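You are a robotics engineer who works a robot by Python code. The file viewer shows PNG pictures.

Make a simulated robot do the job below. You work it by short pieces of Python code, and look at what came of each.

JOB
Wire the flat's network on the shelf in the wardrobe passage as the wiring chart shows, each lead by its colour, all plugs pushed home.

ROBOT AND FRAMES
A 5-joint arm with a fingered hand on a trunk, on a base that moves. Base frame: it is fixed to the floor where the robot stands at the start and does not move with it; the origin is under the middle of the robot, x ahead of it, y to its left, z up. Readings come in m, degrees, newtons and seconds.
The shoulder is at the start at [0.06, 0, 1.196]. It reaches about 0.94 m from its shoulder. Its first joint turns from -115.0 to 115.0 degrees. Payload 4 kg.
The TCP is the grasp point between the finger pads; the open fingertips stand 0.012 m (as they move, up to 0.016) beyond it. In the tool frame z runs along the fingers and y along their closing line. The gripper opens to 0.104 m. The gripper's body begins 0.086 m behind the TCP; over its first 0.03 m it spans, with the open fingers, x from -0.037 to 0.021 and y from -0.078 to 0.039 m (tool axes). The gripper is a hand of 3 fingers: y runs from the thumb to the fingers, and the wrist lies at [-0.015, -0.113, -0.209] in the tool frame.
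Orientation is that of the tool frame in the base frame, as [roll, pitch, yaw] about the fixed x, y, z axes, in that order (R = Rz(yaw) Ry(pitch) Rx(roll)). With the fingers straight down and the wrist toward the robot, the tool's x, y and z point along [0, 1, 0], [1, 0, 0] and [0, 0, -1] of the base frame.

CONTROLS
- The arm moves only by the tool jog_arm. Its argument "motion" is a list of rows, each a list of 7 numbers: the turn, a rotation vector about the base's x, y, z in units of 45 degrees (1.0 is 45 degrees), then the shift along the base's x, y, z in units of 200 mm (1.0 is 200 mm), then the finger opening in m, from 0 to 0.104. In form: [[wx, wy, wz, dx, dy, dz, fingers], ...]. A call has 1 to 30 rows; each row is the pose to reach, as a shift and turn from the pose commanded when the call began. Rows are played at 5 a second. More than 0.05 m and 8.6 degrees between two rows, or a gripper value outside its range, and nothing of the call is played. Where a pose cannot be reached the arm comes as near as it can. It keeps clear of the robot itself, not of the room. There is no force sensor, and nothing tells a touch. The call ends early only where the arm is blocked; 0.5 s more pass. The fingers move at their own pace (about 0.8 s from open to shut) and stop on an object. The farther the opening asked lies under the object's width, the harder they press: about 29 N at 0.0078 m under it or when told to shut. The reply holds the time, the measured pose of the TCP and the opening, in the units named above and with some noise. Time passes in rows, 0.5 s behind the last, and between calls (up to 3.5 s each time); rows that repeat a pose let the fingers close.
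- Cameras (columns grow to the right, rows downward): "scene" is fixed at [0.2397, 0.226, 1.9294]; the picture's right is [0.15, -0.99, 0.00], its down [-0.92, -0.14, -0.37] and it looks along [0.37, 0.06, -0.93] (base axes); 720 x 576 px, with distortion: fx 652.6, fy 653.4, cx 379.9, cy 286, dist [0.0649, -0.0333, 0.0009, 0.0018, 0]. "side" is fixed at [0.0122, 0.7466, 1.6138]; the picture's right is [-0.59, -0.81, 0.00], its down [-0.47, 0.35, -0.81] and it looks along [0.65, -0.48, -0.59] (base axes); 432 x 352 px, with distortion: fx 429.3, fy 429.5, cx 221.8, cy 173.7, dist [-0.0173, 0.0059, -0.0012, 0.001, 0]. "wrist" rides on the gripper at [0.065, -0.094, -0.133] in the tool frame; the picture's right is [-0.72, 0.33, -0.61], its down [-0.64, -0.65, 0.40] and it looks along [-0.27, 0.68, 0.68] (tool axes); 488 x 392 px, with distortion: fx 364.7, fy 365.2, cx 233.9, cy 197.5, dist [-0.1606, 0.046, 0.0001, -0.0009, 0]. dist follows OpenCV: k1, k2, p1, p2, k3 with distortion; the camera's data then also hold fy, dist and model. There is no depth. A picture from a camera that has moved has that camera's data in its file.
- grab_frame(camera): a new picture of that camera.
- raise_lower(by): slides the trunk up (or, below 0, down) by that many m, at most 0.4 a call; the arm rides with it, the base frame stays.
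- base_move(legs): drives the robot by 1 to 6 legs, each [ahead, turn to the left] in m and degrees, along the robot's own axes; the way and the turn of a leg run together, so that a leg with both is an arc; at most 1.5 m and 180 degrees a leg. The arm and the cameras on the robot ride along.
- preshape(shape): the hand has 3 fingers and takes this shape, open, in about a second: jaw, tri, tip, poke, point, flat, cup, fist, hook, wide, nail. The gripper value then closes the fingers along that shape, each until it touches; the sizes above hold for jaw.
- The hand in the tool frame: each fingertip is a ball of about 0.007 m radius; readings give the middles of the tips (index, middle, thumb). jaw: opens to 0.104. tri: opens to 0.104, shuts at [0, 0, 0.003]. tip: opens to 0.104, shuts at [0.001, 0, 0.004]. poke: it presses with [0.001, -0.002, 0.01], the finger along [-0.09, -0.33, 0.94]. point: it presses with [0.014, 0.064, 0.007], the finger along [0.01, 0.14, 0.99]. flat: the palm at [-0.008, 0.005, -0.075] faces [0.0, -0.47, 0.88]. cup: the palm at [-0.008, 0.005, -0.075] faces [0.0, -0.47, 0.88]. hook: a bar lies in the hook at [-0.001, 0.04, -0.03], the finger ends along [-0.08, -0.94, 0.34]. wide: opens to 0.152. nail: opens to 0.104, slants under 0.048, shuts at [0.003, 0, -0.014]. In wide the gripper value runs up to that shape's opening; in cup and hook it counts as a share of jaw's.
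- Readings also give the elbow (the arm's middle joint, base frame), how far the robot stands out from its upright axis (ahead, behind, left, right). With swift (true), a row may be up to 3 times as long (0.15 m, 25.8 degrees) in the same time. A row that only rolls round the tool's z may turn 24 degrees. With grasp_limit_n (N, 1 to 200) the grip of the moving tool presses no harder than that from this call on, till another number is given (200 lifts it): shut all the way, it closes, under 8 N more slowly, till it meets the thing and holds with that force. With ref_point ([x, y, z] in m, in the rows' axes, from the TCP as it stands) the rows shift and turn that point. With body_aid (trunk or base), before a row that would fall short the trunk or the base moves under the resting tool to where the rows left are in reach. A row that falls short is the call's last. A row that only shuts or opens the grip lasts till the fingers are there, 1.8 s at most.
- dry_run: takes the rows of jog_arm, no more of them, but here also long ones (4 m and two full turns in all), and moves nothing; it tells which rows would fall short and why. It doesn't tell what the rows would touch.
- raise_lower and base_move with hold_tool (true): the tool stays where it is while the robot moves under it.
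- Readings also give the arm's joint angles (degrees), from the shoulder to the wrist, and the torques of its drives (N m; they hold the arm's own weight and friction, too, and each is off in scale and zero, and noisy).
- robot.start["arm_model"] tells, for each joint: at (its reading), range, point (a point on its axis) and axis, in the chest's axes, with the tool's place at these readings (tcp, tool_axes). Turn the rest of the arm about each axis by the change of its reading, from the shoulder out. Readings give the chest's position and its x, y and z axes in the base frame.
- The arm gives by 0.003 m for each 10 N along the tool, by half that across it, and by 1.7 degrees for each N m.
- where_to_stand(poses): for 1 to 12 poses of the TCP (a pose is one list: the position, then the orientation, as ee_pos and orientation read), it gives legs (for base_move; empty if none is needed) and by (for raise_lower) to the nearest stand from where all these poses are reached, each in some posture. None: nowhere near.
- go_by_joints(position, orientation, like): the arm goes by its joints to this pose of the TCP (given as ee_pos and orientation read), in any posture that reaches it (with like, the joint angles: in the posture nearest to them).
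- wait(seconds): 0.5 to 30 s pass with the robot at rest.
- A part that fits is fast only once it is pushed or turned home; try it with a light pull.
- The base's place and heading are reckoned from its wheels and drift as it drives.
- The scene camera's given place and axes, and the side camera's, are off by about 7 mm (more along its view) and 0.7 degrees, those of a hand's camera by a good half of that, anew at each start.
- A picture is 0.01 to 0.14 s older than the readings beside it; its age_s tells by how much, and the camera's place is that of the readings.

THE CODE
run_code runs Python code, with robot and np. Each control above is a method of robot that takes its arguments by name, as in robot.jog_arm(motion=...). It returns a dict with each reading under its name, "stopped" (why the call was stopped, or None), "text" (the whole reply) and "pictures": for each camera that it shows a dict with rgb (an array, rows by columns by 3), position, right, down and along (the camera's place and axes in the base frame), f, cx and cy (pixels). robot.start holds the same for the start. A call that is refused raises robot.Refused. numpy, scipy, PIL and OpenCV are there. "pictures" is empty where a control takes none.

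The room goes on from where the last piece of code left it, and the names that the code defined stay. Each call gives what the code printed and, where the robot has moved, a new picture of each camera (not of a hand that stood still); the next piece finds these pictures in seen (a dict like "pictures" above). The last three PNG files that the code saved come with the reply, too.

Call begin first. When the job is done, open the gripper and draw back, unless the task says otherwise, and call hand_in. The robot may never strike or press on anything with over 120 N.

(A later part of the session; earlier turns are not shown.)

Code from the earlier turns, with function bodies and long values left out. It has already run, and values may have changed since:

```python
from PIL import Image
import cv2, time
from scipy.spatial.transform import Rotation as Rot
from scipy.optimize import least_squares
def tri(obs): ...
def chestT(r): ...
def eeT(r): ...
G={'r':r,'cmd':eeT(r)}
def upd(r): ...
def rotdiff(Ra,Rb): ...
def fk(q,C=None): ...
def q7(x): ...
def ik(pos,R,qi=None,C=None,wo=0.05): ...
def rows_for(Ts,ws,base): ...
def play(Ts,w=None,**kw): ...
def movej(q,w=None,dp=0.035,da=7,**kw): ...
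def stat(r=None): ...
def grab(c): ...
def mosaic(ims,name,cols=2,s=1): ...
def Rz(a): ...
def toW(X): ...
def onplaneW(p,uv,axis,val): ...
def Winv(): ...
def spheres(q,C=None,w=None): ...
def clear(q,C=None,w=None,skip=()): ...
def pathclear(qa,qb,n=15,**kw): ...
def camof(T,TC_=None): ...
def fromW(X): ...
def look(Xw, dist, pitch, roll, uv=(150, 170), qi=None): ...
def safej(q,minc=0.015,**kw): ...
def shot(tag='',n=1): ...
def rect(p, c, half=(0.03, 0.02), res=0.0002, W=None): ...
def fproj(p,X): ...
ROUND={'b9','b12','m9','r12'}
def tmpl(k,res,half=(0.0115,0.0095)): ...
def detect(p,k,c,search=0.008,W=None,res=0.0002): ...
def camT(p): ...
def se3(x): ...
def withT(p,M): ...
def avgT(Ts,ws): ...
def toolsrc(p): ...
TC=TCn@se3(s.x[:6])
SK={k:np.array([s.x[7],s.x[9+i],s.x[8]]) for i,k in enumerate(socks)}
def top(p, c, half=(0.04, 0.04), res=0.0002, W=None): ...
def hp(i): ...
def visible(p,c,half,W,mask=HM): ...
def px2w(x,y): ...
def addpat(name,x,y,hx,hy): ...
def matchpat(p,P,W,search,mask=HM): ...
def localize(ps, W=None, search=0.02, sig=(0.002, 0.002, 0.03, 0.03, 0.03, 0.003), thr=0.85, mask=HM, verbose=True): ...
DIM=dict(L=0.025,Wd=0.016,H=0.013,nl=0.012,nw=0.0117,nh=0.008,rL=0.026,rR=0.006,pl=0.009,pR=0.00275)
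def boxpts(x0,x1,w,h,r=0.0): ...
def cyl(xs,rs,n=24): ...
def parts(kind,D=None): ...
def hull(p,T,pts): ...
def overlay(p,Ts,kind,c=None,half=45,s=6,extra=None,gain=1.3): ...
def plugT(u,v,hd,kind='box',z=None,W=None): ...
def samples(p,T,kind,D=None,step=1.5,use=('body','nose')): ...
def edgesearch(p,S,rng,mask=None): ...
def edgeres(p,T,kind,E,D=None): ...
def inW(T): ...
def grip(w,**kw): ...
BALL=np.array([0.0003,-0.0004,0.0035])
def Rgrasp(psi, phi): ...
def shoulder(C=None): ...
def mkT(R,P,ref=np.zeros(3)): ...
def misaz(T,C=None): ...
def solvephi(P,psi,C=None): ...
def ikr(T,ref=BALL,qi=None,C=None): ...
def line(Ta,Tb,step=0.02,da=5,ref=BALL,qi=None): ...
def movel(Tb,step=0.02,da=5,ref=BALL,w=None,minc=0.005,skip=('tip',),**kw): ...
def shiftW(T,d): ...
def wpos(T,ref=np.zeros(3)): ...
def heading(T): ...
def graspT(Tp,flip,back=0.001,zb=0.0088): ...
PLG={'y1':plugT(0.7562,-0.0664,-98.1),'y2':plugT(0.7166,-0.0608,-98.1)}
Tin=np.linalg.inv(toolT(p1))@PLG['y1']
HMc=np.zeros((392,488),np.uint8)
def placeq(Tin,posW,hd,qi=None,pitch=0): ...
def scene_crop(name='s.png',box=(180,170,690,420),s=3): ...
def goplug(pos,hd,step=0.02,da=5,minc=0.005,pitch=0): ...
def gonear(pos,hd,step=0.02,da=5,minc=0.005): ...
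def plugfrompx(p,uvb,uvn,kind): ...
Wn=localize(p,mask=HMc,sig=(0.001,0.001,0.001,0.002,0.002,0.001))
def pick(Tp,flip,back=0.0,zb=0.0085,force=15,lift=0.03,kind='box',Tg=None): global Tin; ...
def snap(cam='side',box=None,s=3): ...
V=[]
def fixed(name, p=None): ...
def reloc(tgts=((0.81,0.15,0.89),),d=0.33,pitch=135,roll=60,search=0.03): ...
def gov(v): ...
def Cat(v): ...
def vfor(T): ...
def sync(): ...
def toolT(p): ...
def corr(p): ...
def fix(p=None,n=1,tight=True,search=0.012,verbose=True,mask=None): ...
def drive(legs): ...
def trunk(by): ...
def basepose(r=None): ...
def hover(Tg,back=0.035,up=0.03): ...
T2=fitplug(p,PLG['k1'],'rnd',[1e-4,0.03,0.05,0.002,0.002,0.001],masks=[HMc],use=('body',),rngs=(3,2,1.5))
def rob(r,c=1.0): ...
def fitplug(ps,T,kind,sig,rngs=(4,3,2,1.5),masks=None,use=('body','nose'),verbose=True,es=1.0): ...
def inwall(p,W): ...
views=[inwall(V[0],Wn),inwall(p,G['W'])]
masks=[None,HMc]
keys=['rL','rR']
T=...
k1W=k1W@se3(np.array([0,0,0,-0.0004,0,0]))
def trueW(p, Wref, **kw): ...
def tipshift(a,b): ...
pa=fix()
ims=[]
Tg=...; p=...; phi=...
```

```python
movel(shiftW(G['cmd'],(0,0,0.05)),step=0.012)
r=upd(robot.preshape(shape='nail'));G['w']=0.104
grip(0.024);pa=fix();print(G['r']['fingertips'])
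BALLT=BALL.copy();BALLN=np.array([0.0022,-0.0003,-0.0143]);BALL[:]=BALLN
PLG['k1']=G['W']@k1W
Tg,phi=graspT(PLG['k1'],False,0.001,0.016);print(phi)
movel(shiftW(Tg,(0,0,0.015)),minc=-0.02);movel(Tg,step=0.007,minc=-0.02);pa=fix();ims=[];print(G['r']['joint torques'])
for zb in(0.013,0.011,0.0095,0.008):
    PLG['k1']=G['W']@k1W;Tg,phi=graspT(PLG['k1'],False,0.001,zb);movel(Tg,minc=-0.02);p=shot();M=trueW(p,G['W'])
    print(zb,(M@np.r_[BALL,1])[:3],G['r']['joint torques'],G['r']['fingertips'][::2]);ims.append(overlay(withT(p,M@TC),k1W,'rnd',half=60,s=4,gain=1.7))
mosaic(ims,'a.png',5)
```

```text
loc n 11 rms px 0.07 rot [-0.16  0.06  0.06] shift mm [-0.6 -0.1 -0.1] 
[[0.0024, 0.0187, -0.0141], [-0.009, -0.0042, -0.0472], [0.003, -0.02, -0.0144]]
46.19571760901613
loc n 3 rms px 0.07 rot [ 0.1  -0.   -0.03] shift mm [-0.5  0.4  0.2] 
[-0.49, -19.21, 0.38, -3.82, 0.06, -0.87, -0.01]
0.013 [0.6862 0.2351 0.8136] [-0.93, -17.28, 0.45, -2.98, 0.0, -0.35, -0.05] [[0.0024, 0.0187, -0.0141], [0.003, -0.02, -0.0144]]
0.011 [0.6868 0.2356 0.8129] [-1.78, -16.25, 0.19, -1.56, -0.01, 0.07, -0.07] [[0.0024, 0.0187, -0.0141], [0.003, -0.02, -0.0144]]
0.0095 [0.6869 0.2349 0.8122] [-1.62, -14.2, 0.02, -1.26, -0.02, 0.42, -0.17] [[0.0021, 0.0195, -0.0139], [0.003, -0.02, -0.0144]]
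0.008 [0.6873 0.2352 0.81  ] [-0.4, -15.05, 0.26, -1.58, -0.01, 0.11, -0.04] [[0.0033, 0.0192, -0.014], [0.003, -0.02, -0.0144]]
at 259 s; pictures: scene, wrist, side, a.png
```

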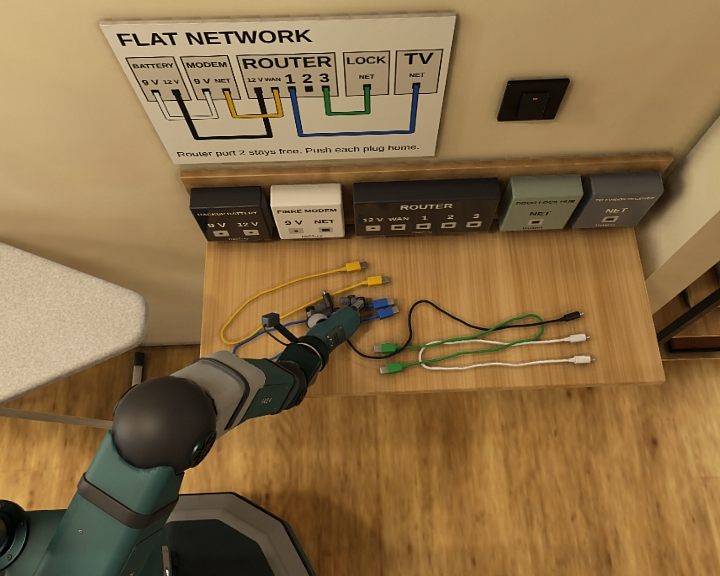

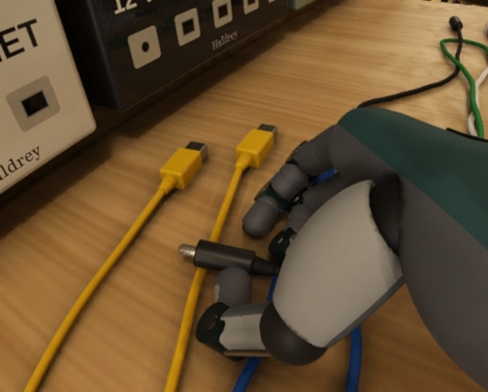

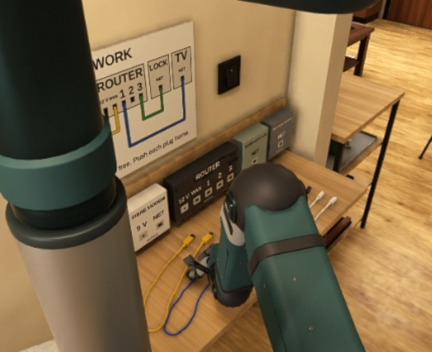

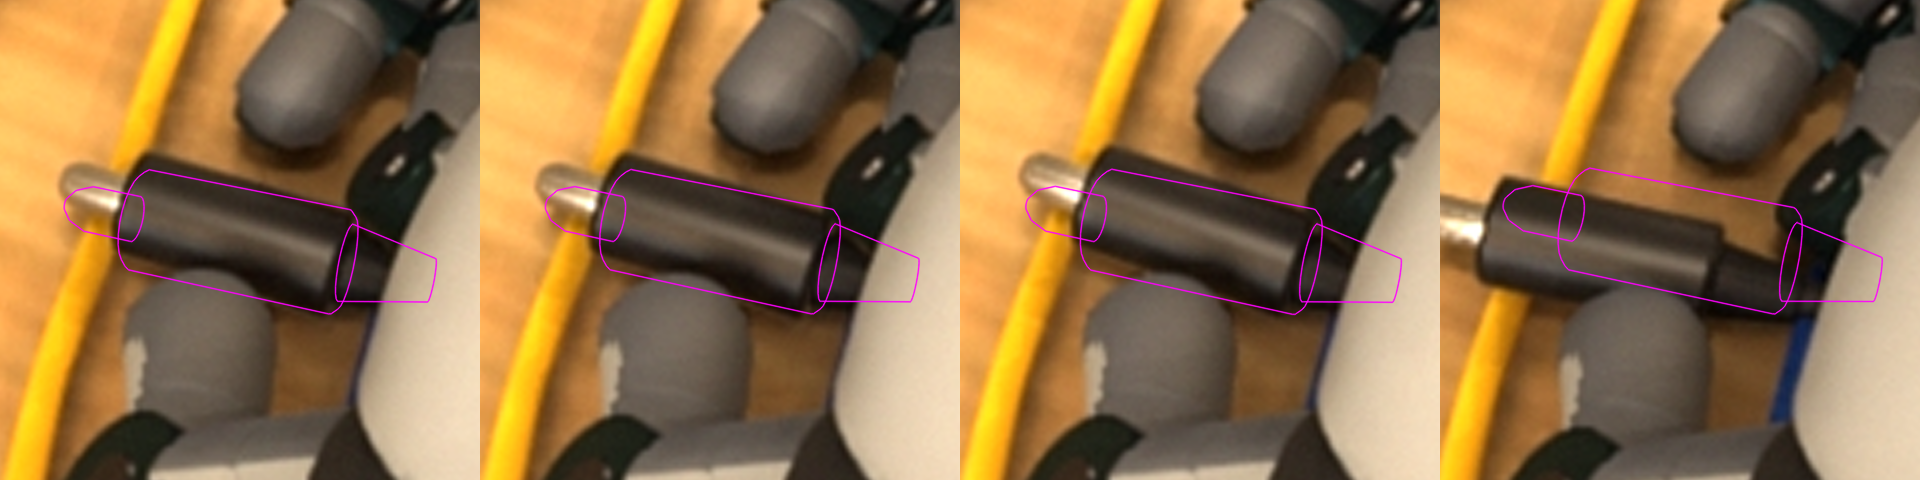

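```python
movel(shiftW(G['cmd'],(0,0,0.055)),step=0.012,minc=-0.02)
r=upd(robot.preshape(shape='tip'));G['w']=0.104;BALL[:]=BALLT
grip(0.022)
def view2(c,specs=((0.23,175,70),(0.22,150,40)),uv=(165,200),kind='box'):
    out=[]
    for d,pi,ro in specs:
        for k in range(10):
            q,e=look(c,d+0.01*k,pi,ro,uv=uv)
            if clear(q)[0]>0.025:break
        safej(q,0.012);p=corr(shot('v',2));W=localize(p,search=0.008,mask=HMc,sig=(0.0015,0.0015,0.002,0.002,0.002,0.002));out.append(inwall(p,G['W'] if W is None else W))
    return out
V=view2((0.695,0.238,0.808),((0.22,175,90),(0.22,140,60)))
mosaic([overlay(v,k1W,'rnd',half=50,s=7,gain=1.7) for v in V],'a.png')
```

```text
localize: too few 0 0
localize: too few 0 0
at 269 s; pictures: scene, wrist, side, a.png
```

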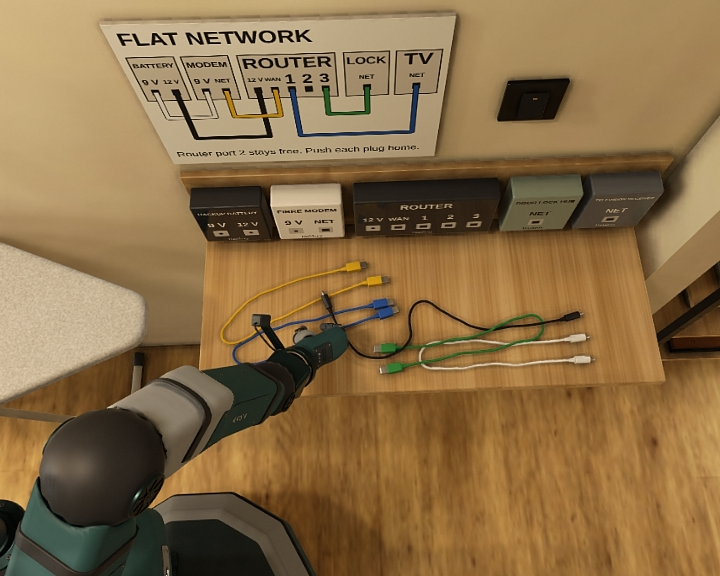

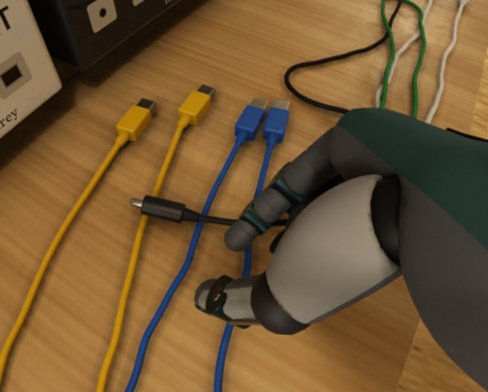

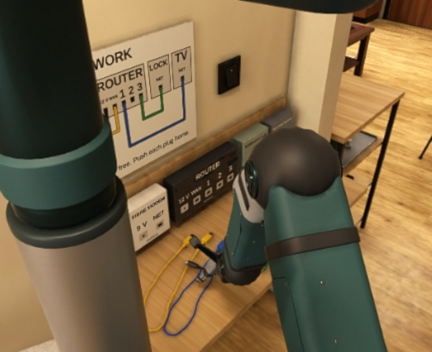

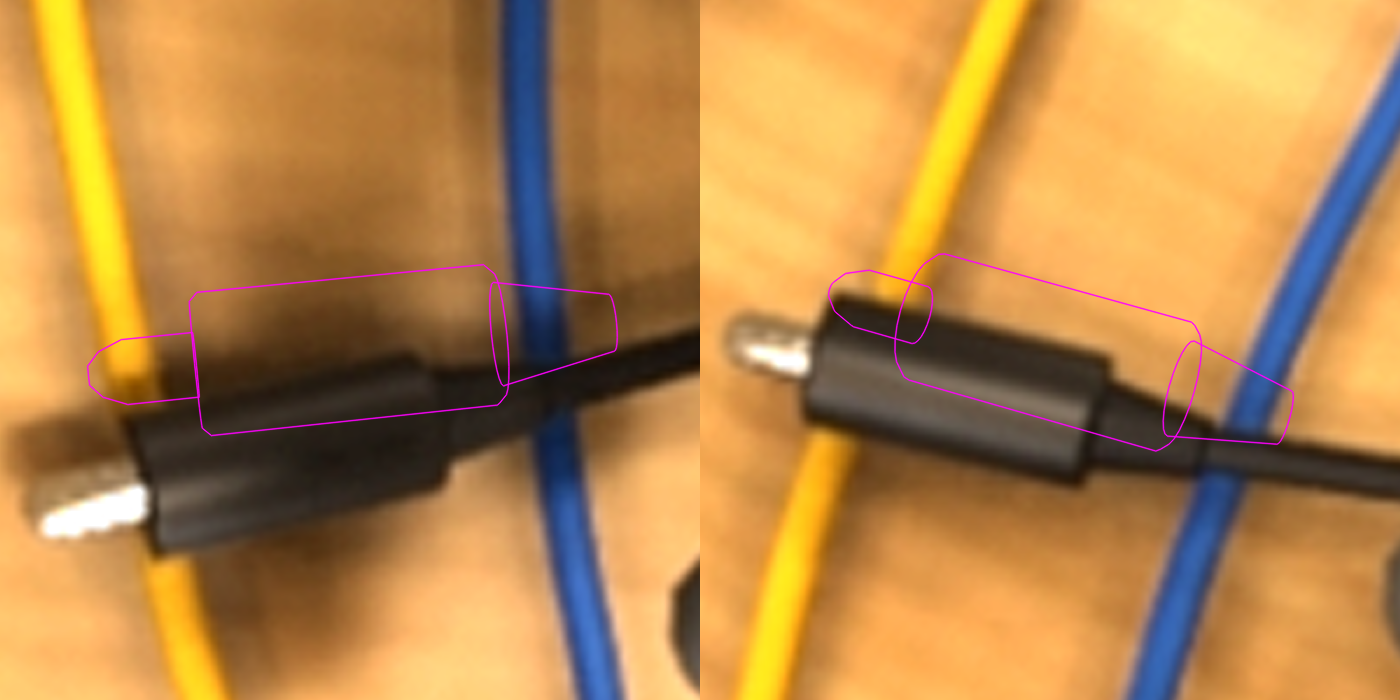

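```python
def crop2px(v,T,xy,half,s):
    c=np.round(fproj(v,T[:3,3])[0]);return (c[0]-half+xy[0]/s,c[1]-half+xy[1]/s)
def fromaxis(c,n):
    x=(n-c)/np.linalg.norm(n-c);y=np.cross([0,0,1.],x);y/=np.linalg.norm(y);T=np.eye(4);T[:3,:3]=np.array([x,y,np.cross(x,y)]).T;T[:3,3]=c;return T
c,e1=tri([(V[0],crop2px(V[0],k1W,(290,455),50,7)),(V[1],crop2px(V[1],k1W,(957-700,390),50,7))])
n,e2=tri([(V[0],crop2px(V[0],k1W,(25,515),50,7)),(V[1],crop2px(V[1],k1W,(725-700,337),50,7))]);print(c,n,e1,e2)
k1W=fitplug(V,fromaxis(c,n),'rnd',[1e-4,.1,.1,.002,.002,.002],use=('body',),rngs=(3,2,1.5));print(inW(G['W']@k1W))
mosaic([overlay(v,k1W,'rnd',half=50,s=7,gain=1.7) for v in V],'a.png')
```

```text
[0.6912 0.2455 0.8107] [0.7121 0.253  0.8123] [np.float64(0.00035032424930808655), np.float64(0.00035032424930793037)] [np.float64(0.0005669499618023989), np.float64(0.0005669499618023715)]
fit n 108 med px 0.16 d deg [ 0.  -2.4  0.8] mm [-0.55 -0.05  0.36]
uvz [0.6907 0.2453 0.811 ] rpy [-0.1 -6.6 20.5]
at 269 s; pictures: a.png
```

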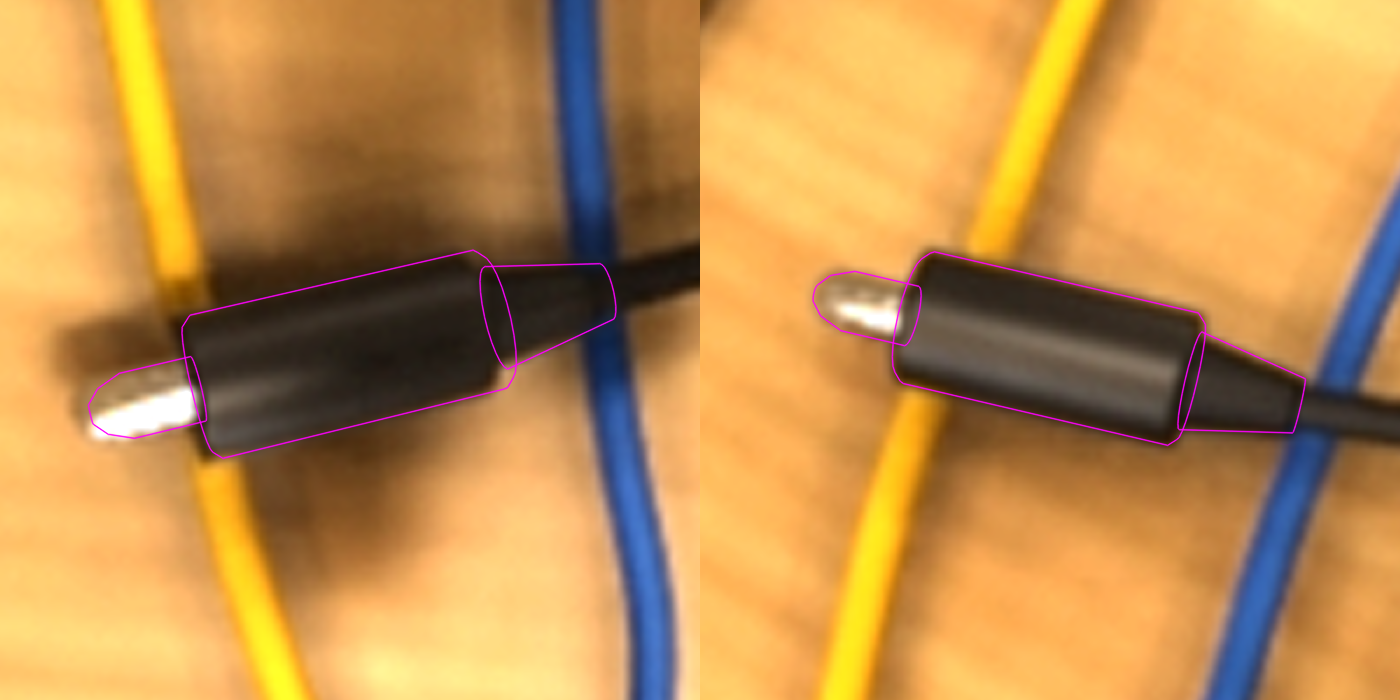

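```python
def prep(TW,phi,back=0.002):
    Tp=G['W']@TW;Tg=mkT(Rgrasp(heading(Tp),phi),(Tp@np.array([-back,0,0,1]))[:3],BALL);return vfor(Tg)
v=prep(k1W,48);print(v)
movel(shiftW(G['cmd'],(0,0,0.04)));gov(v);p=fix(tight=False)
Tg,phi=graspT(G['W']@k1W,False,0.002,0.011);print(phi)
qh,M,ep,eo=ikr(hover(Tg,0.04,0.03));safej(qh,0.01);p=fix(n=2)
T2=fitplug(inwall(p,G['W']),k1W,'rnd',[1e-4,0.01,0.02,0.001,0.001,0.0003],masks=[HMc],use=('body',),rngs=(3,2,1.5))
im=overlay(inwall(p,G['W']),[k1W,T2],'rnd',half=55,s=5,gain=1.7);k1W=T2
ps=pick(G['W']@k1W,False,back=0.002,zb=0.0098,force=10,kind='rnd');Image.fromarray(im).save('b.png')
```

```text
0.5149126023174512
base [  0.14     0.5173 -90.4755]
loc n 5 rms px 0.06 rot [ 0.06 -0.01 -0.17] shift mm [ 1.2  3.2 -0.5] 
48.6617733124176
loc n 10 rms px 0.05 rot [ 0.3  -0.06 -0.06] shift mm [-1.  -0.2  1.8] 
fit n 58 med px 0.21 d deg [ 0.  -0.  -0.1] mm [-0.3   1.33 -0.02]
phi 48.687362416480866
balls at [0.6881 0.2457 0.8098] plug [0.6899 0.2464 0.8109]
w 0.007 [[0.0011, 0.0106, 0.0041], [-0.0093, -0.0022, -0.0564], [0.0, -0.0116, 0.0032]]
w 0.0069 [[0.0011, 0.0106, 0.0041], [-0.0088, -0.0023, -0.0587], [0.0, -0.0116, 0.0032]]
at 280 s; pictures: scene, wrist, side, a.png, b.png
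```

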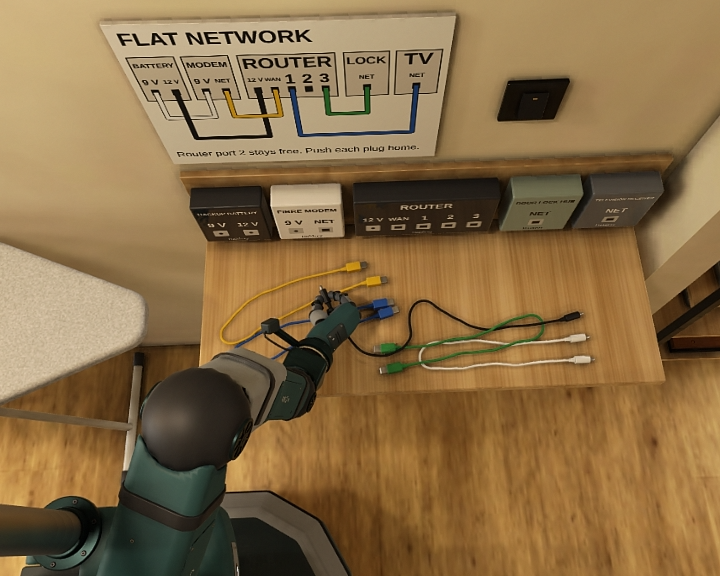

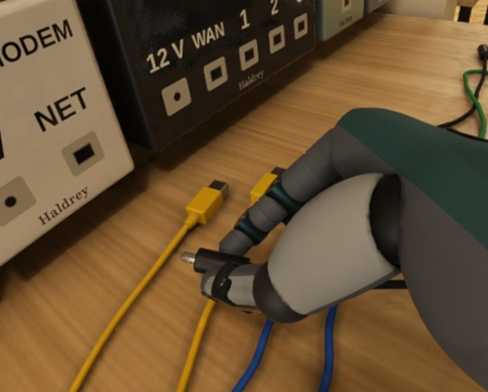

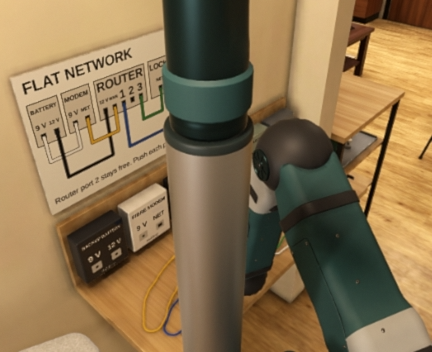

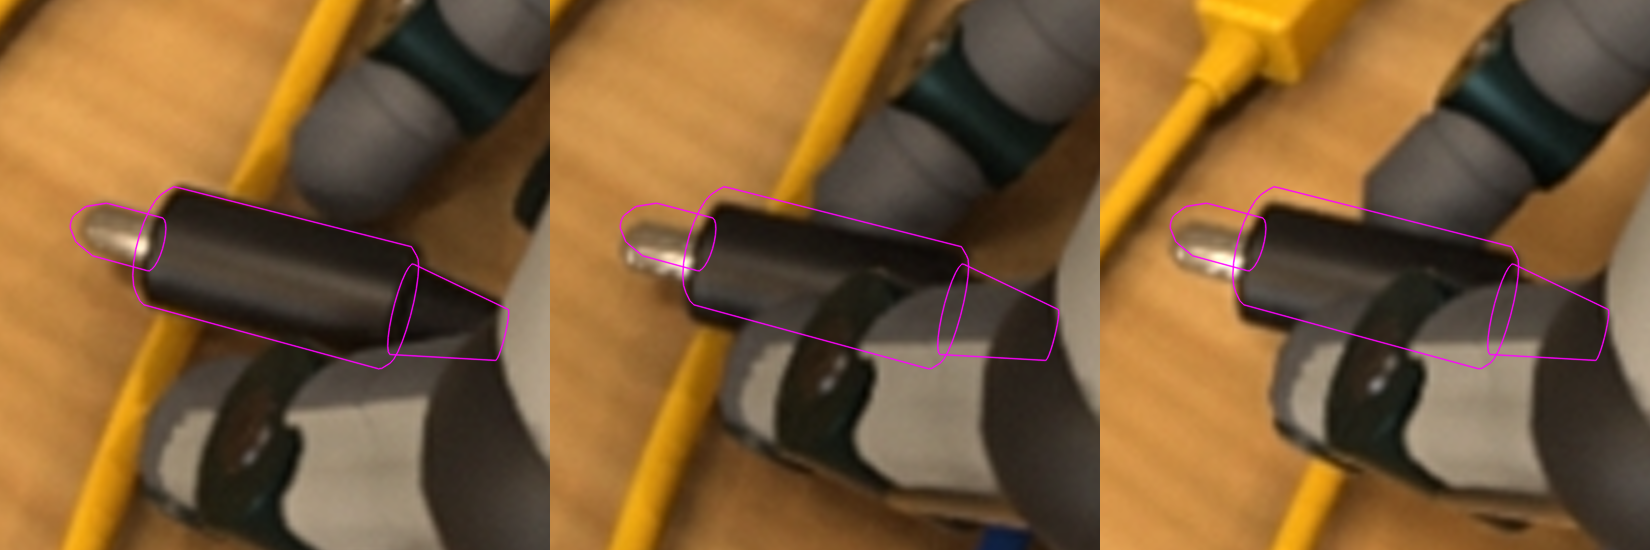

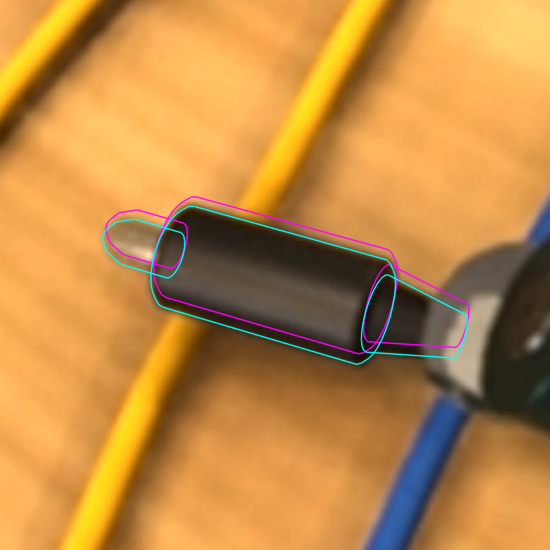

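```python
TM=np.zeros((392,488),np.uint8)
cv2.fillPoly(TM,[np.array([(198,284),(202,272),(212,266),(220,260),(232,258),(245,261),(264,260),(270,235),(488,235),(488,392),(230,392),(215,305),(200,296)])],1)
def intool(p): return withT(p,TC)
def fitinhand(p,Tin0,kind,sig=(1e-4,0.05,0.05,0.002,0.0015,0.001),ycon=0.0,ysd=0.0004,use=('body','nose'),rngs=(4,3,2,1.5),mask=None):
    v=intool(p);x=np.zeros(6);sig=np.array(sig,float);mask=TM if mask is None else mask
    for rng in rngs:
        E=edgesearch(v,samples(v,Tin0@se3(x),kind,use=use,step=1.0),rng,mask)
        def f(x):
            T=Tin0@se3(x);t=T[:3,0]@(BALL-T[:3,3]);yc=(T[:3,3]+t*T[:3,0])[1]
            return np.r_[rob(edgeres(v,T,kind,E)/(0.3*rng))/2,x/sig,(yc-ycon)/ysd]
        x=least_squares(f,x,x_scale=sig).x
    T=Tin0@se3(x);r_=edgeres(v,T,kind,E)
    print('inhand n',len(r_),'med %.2f'%np.median(abs(r_)),'d deg',np.degrees(x[:3]).round(1),'mm',(x[3:]*1e3).round(2),'| centre',(T[:3,3]*1e3).round(1),'axis',T[:3,0].round(3),'phi_rel %.1f'%np.degrees(np.arctan2(T[2,0],T[0,0])))
    return T
movel(shiftW(G['cmd'],(0.0,0.0,0.02)))
p=shot('hand',3);Tin0=Tin.copy();print(Tin0[:3,3],Tin0[:3,0])
T1=fitinhand(p,Tin0,'rnd',use=('body',));T2=fitinhand(p,Tin0,'rnd')
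Image.fromarray(overlay(intool(p),[T1,T2],'rnd',half=40,s=12,gain=1.8,extra=[(cv2.findContours(TM,0,2)[0][0][:,0].astype(float),(255,255,0))])).save('a.png')
```

```text
[ 0.0025 -0.0004  0.0042] [0.7419 0.0002 0.6705]
inhand n 67 med 0.12 d deg [-0.   0.5  2.5] mm [-0.29  0.1  -1.69] | centre [ 1.1 -0.5  5.3] axis [ 0.735 -0.044  0.677] phi_rel 42.7
inhand n 92 med 0.12 d deg [0.  1.  1.8] mm [-0.29  0.04 -1.72] | centre [ 1.1 -0.4  5.3] axis [ 0.729 -0.03   0.684] phi_rel 43.2
at 281 s; pictures: scene, wrist, side, a.png
```

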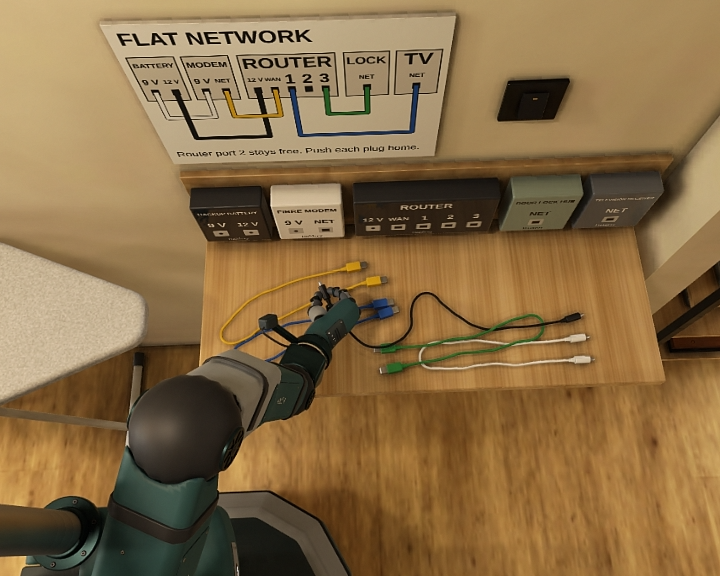

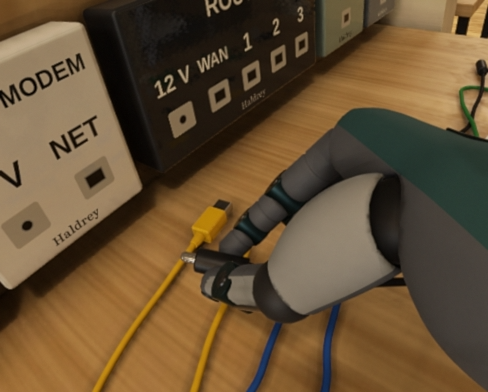

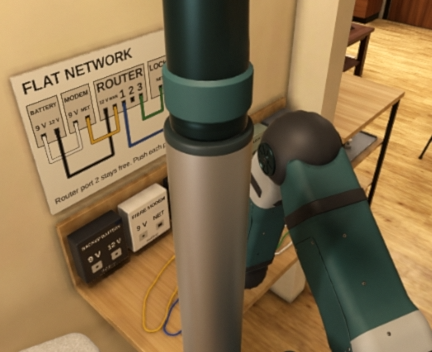

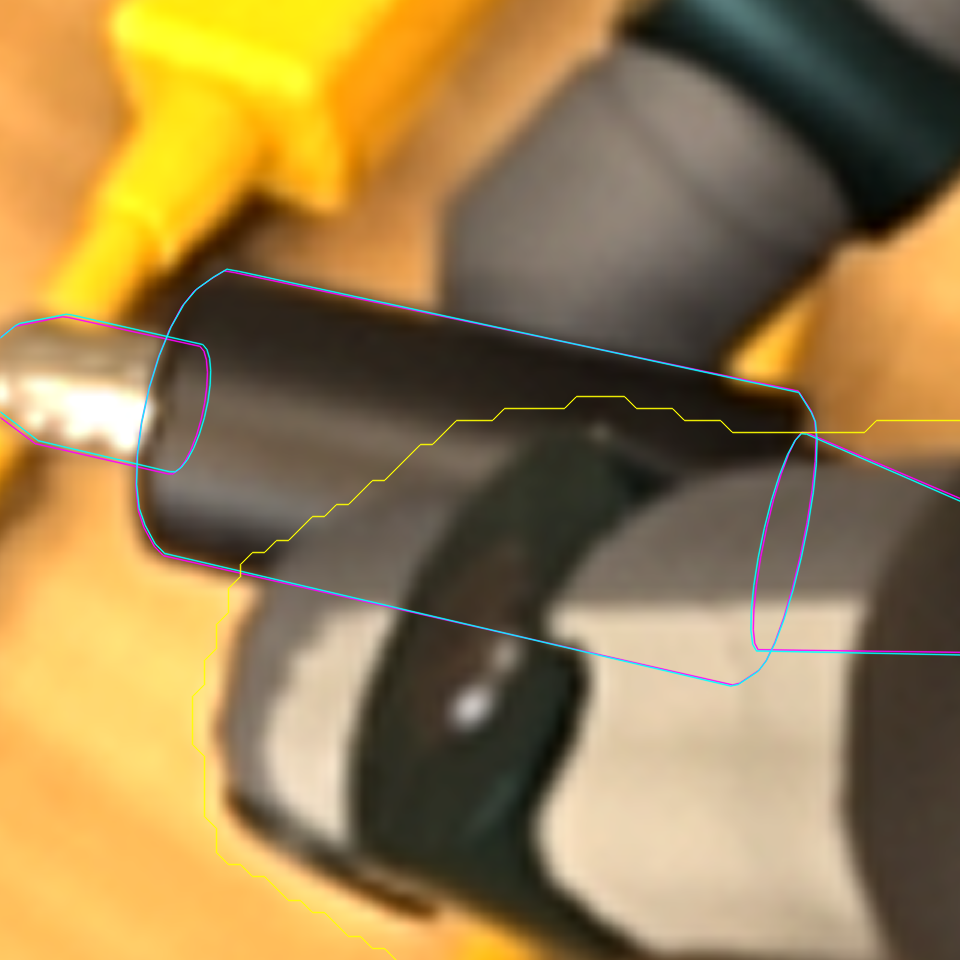

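```python
Tin=T2.copy()
ims=[]
for pos,hd in[((0.70,0.28,0.93),20),((0.70,0.36,0.96),30),((0.70,0.41,0.99),35)]:
    gonear(pos,hd,step=0.012);ims.append(snap('scene',box=(190,220,640,410),s=2));print(G['r']['width'])
    if G['r']['width']<0.004:break
mosaic(ims,'a.png',2)
```

```text
plug at uvz [0.7  0.28 0.93] rpy [ 2.8 -2.7 25.3] (0.1018, 'tip-boxes')
0.0069
plug at uvz [0.7  0.36 0.96] rpy [ 1.9 -2.  33.7] (0.1007, 'tip-boxes')
0.0069
plug at uvz [0.7  0.41 0.99] rpy [ 1.9 -2.  38.7] (0.1025, 'tip-boxes')
0.0066
at 288 s; pictures: scene, wrist, side, a.png
```

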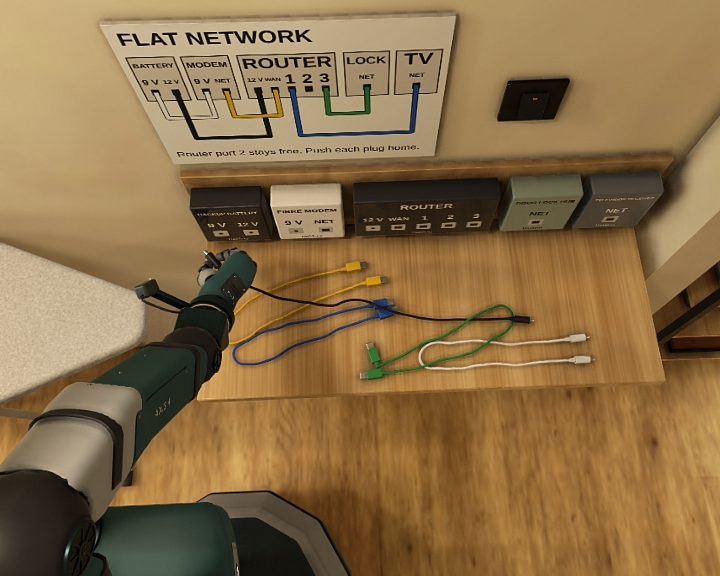

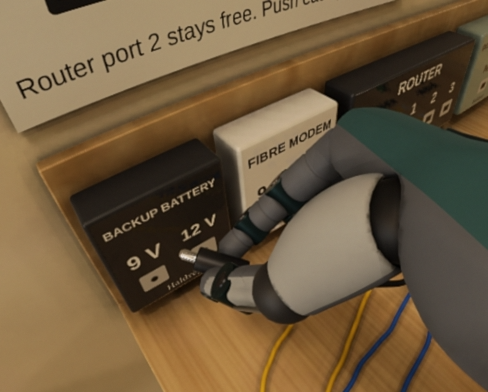

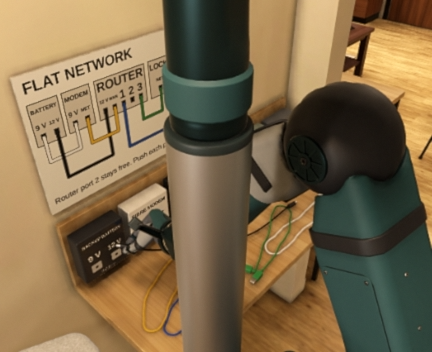

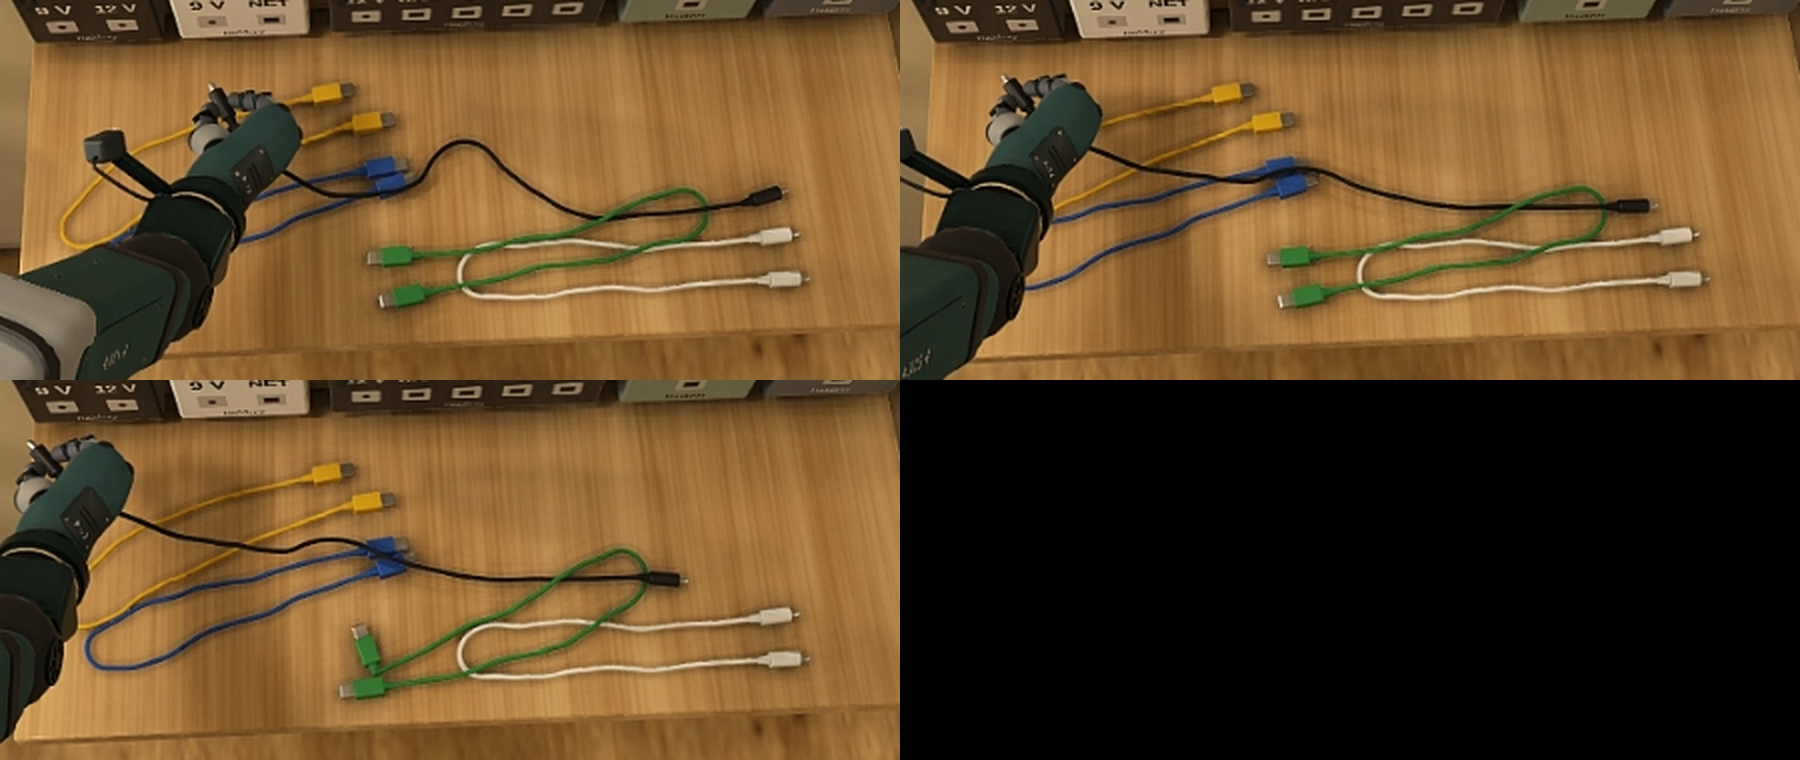

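```python
def tipx(kind): return DIM['L']/2+DIM['nl'] if kind=='box' else DIM['rL']/2+DIM['pl']
def sockpose(k,gap,kind,off=(0,0),qi=None):
    # tool pose that has the plug's tip `gap` before the face, on the socket's axis
    c=SK[k]+np.array([-gap-tipx(kind),off[0],off[1]])
    if kind=='rnd':
        q,T,e=placeq(Tin,c,0,qi);assert e<1e-3,(q,e);return T
    tip=(Tin@np.array([tipx(kind),0,0,1]))[:3]
    q,T,ep,eo=ikr(plugT(c[0],c[1],0,z=c[2])@np.linalg.inv(Tin),ref=tip,qi=qi);assert ep<5e-4,(q,ep);return T
def sockov(p,k,kind,half=45,s=9,gain=1.8,T=None):
    v=intool(p);M=np.linalg.inv(p['cmd'])@p['W'];a=np.arange(24)*np.pi/12
    loop=np.array([[0,.00325*np.cos(t),.00325*np.sin(t)] for t in a]) if k in ROUND else np.array([[0,.0065,.00435],[0,-.0065,.00435],[0,-.0065,-.00435],[0,.0065,-.00435]])
    tf=lambda X:fproj(v,X@M[:3,:3].T+M[:3,3])
    ex=[(tf(SK[k]+loop),(0,255,0)),(tf(SK[k]+np.array([[0,0,0],[-.04,0,0]])),(0,255,0))]
    return overlay(v,Tin if T is None else T,kind,c=(192,255),half=half,s=s,extra=ex,gain=gain)
def tiperr(p,k,kind,T=None):
    M=np.linalg.inv(p['W'])@p['cmd']@(Tin if T is None else T);e=Rot.from_matrix(M[:3,:3]).as_euler('xyz',degrees=True)
    d=(M@np.array([tipx(kind),0,0,1]))[:3]-SK[k];print('tip-socket mm (u,v,z)',(d*1e3).round(2),'rpy',e.round(1));return d
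T=sockpose('b12',0.04,'rnd');print(inW(T@Tin),clear(ikr(T)[0]),ikr(T)[0])
movel(shiftW(T,(-0.01,0,0.04)),step=0.012);movel(T,step=0.012)
p=fix(n=2);T1=fitinhand(p,Tin,'rnd');tiperr(p,'b12','rnd',T1)
Image.fromarray(sockov(p,'b12','rnd',half=90,s=5,T=T1)).save('a.png')
```

```text
uvz [0.7476 0.3767 0.8652] rpy [40.2 -0.   0. ] (0.0541, 'tip-shelf') [-80.1896  41.8761   0.     108.728    0.      -3.0481 109.0045]
loc n 7 rms px 0.08 rot [-0.03 -0.05  0.04] shift mm [-0.5  0.4 -0.7] 
inhand n 33 med 0.33 d deg [-0.  -0.1 -0.5] mm [ 0.33 -0.62  1.25] | centre [2.2 0.2 4.7] axis [ 0.731 -0.022  0.682] phi_rel 43.0
tip-socket mm (u,v,z) [-39.33  -1.84   1.13] rpy [40.2  0.2 -0.5]
at 297 s; pictures: scene, wrist, side, a.png
```

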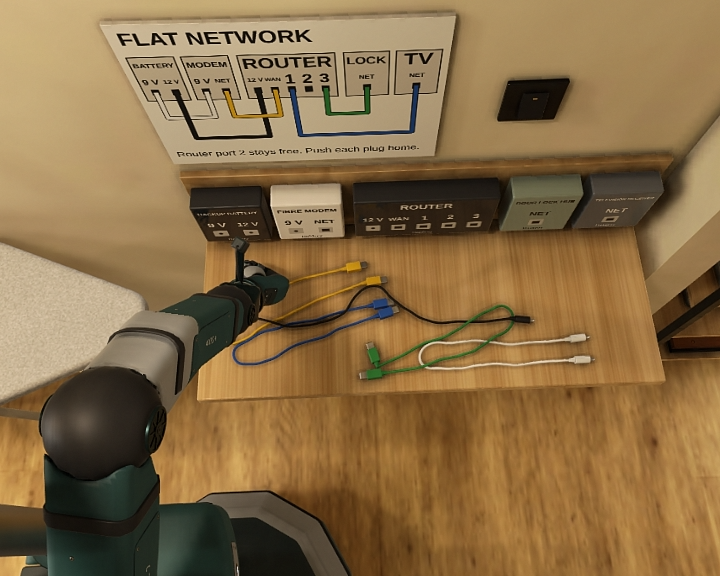

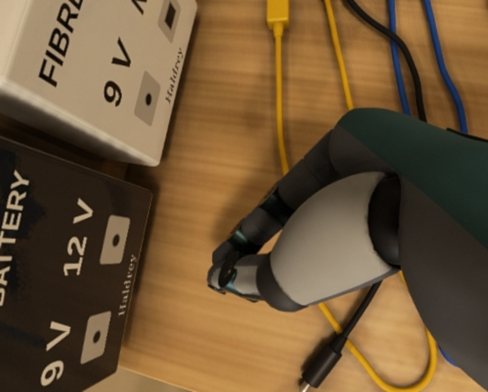

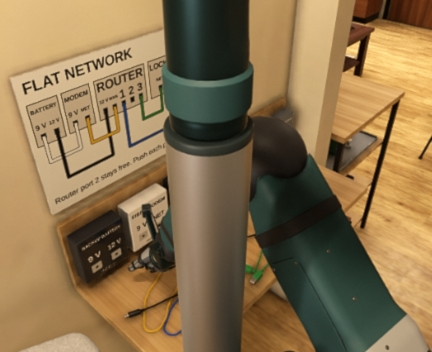

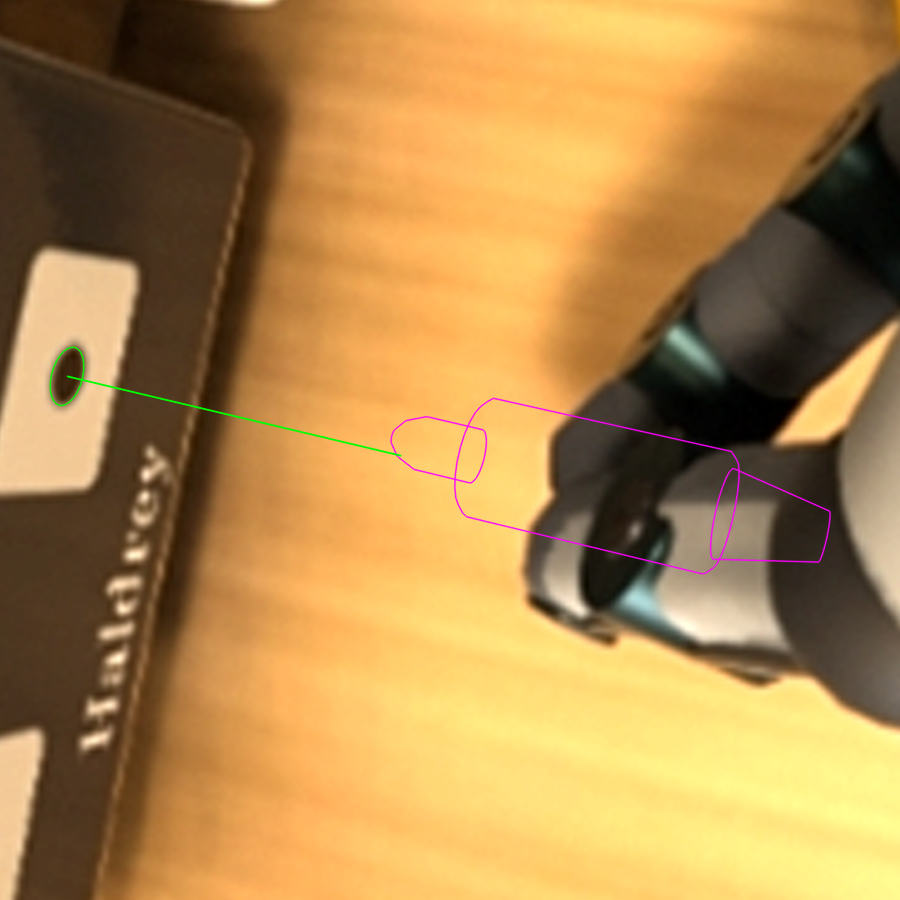

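```python
grip(0.03)
movel(shiftW(G['cmd'],(-0.06,0,0.06)))
V=view2((0.69,0.43,0.808),((0.24,175,80),(0.23,150,50)))
mosaic([cv2.resize((v['rgb']*1.3).clip(0,255).astype(np.uint8),None,fx=2,fy=2,interpolation=cv2.INTER_CUBIC) for v in V],'a.png')
```

```text
localize: too few 0 0
localize: too few 0 1
at 304 s; pictures: scene, wrist, side, a.png
```

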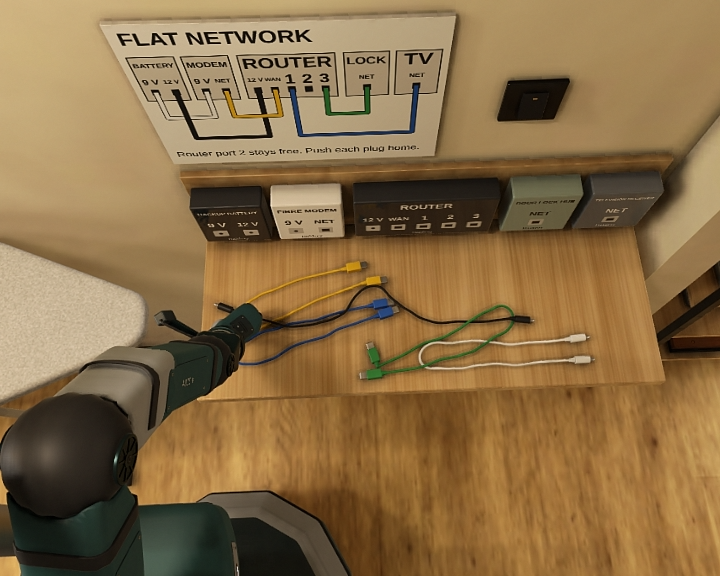

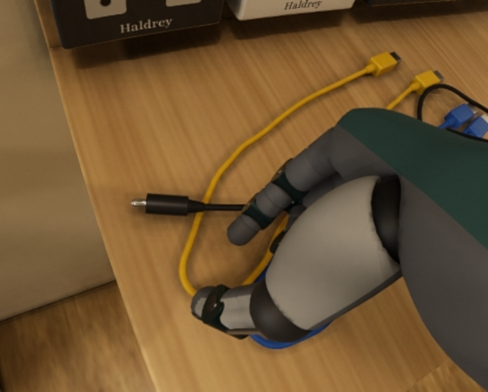

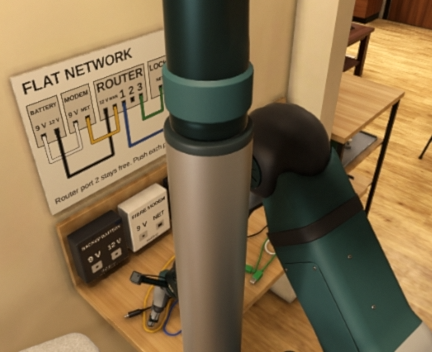

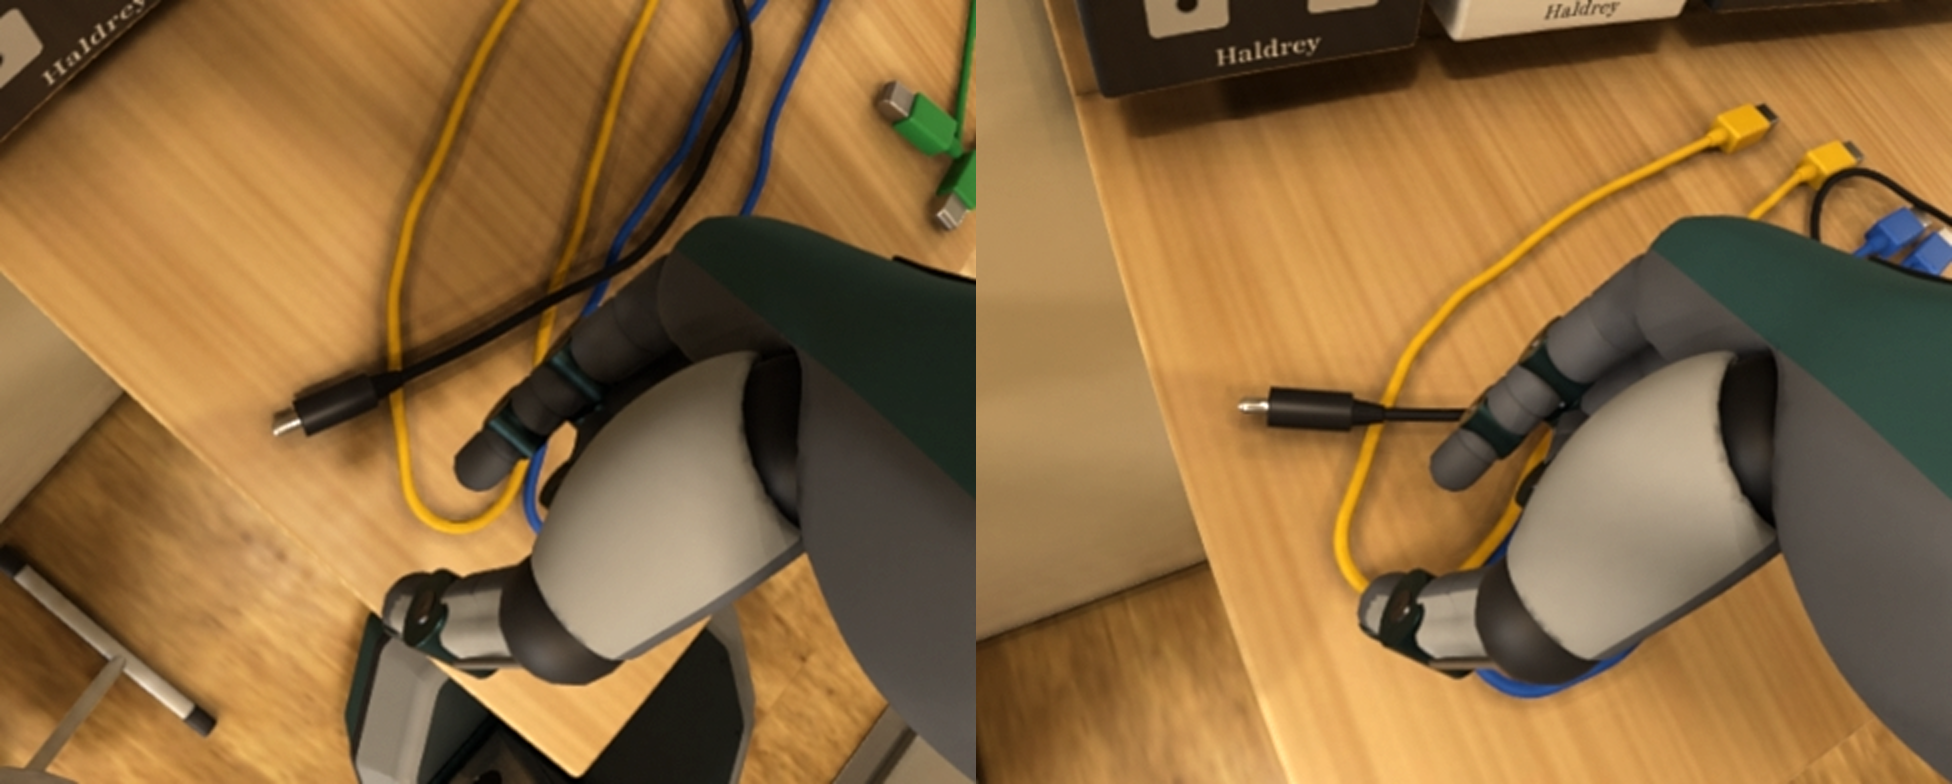

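```python
def trifit(V,pc,pn,kind,sig=None):
    c,e1=tri(list(zip(V,pc)));n,e2=tri(list(zip(V,pn)));print('tri',c,np.round(e1,4),np.round(e2,4))
    T=fitplug(V,fromaxis(c,n),kind,sig or [1e-4 if kind=='rnd' else 0.03,.1,.1,.002,.002,.002],use=('body',) if kind=='rnd' else('body','nose'),rngs=(3,2,1.5));print(inW(G['W']@T));return T
k1W=trifit(V,[(336/2,404/2),((1311-976)/2,410/2)],[(274/2,426/2),((1238-976)/2,405/2)],'rnd')
movel(shiftW(G['cmd'],(0,0,0.03)))
r=upd(robot.preshape(shape='nail'));G['w']=0.104;BALL[:]=BALLN;grip(0.023)
v=prep(k1W,24);print(v)
gov(v);p=fix(tight=False)
Tg,phi=graspT(G['W']@k1W,False,0.001,0.011);print(phi)
qh,M,ep,eo=ikr(hover(Tg,0.03,0.035));print(qh);safej(qh,-0.01);p=fix(n=2)
T2=fitplug(inwall(p,G['W']),k1W,'rnd',[1e-4,0.01,0.02,0.001,0.001,0.0003],masks=[HMc],use=('body',),rngs=(3,2,1.5))
Image.fromarray(overlay(inwall(p,G['W']),[k1W,T2],'rnd',half=55,s=5,gain=1.7)).save('a.png')
```

```text
tri [0.6875 0.4293 0.8052] [0.0001 0.0001] [0.0006 0.0006]
fit n 110 med px 0.23 d deg [ 0.  -3.6  2.5] mm [ 0.15 -0.2   0.54]
uvz [0.6878 0.4294 0.8057] rpy [ 0.1  1.1 66.1]
0.4143819177147688
base [  0.1385   0.4136 -90.1727]
loc n 3 rms px 0.04 rot [0.02 0.   0.39] shift mm [-0.2 -1.4 -1. ] 
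23.6878568341964
[-92.0532  41.5355   0.     121.0757   0.     -25.6593  34.1595]
loc n 5 rms px 0.05 rot [ 0.01 -0.01 -0.06] shift mm [ 0.2  0.6 -0.1] 
fit n 59 med px 0.23 d deg [-0.  -0.1 -0.6] mm [ 0.8  -0.38  0.1 ]
at 312 s; pictures: scene, wrist, side, a.png
```

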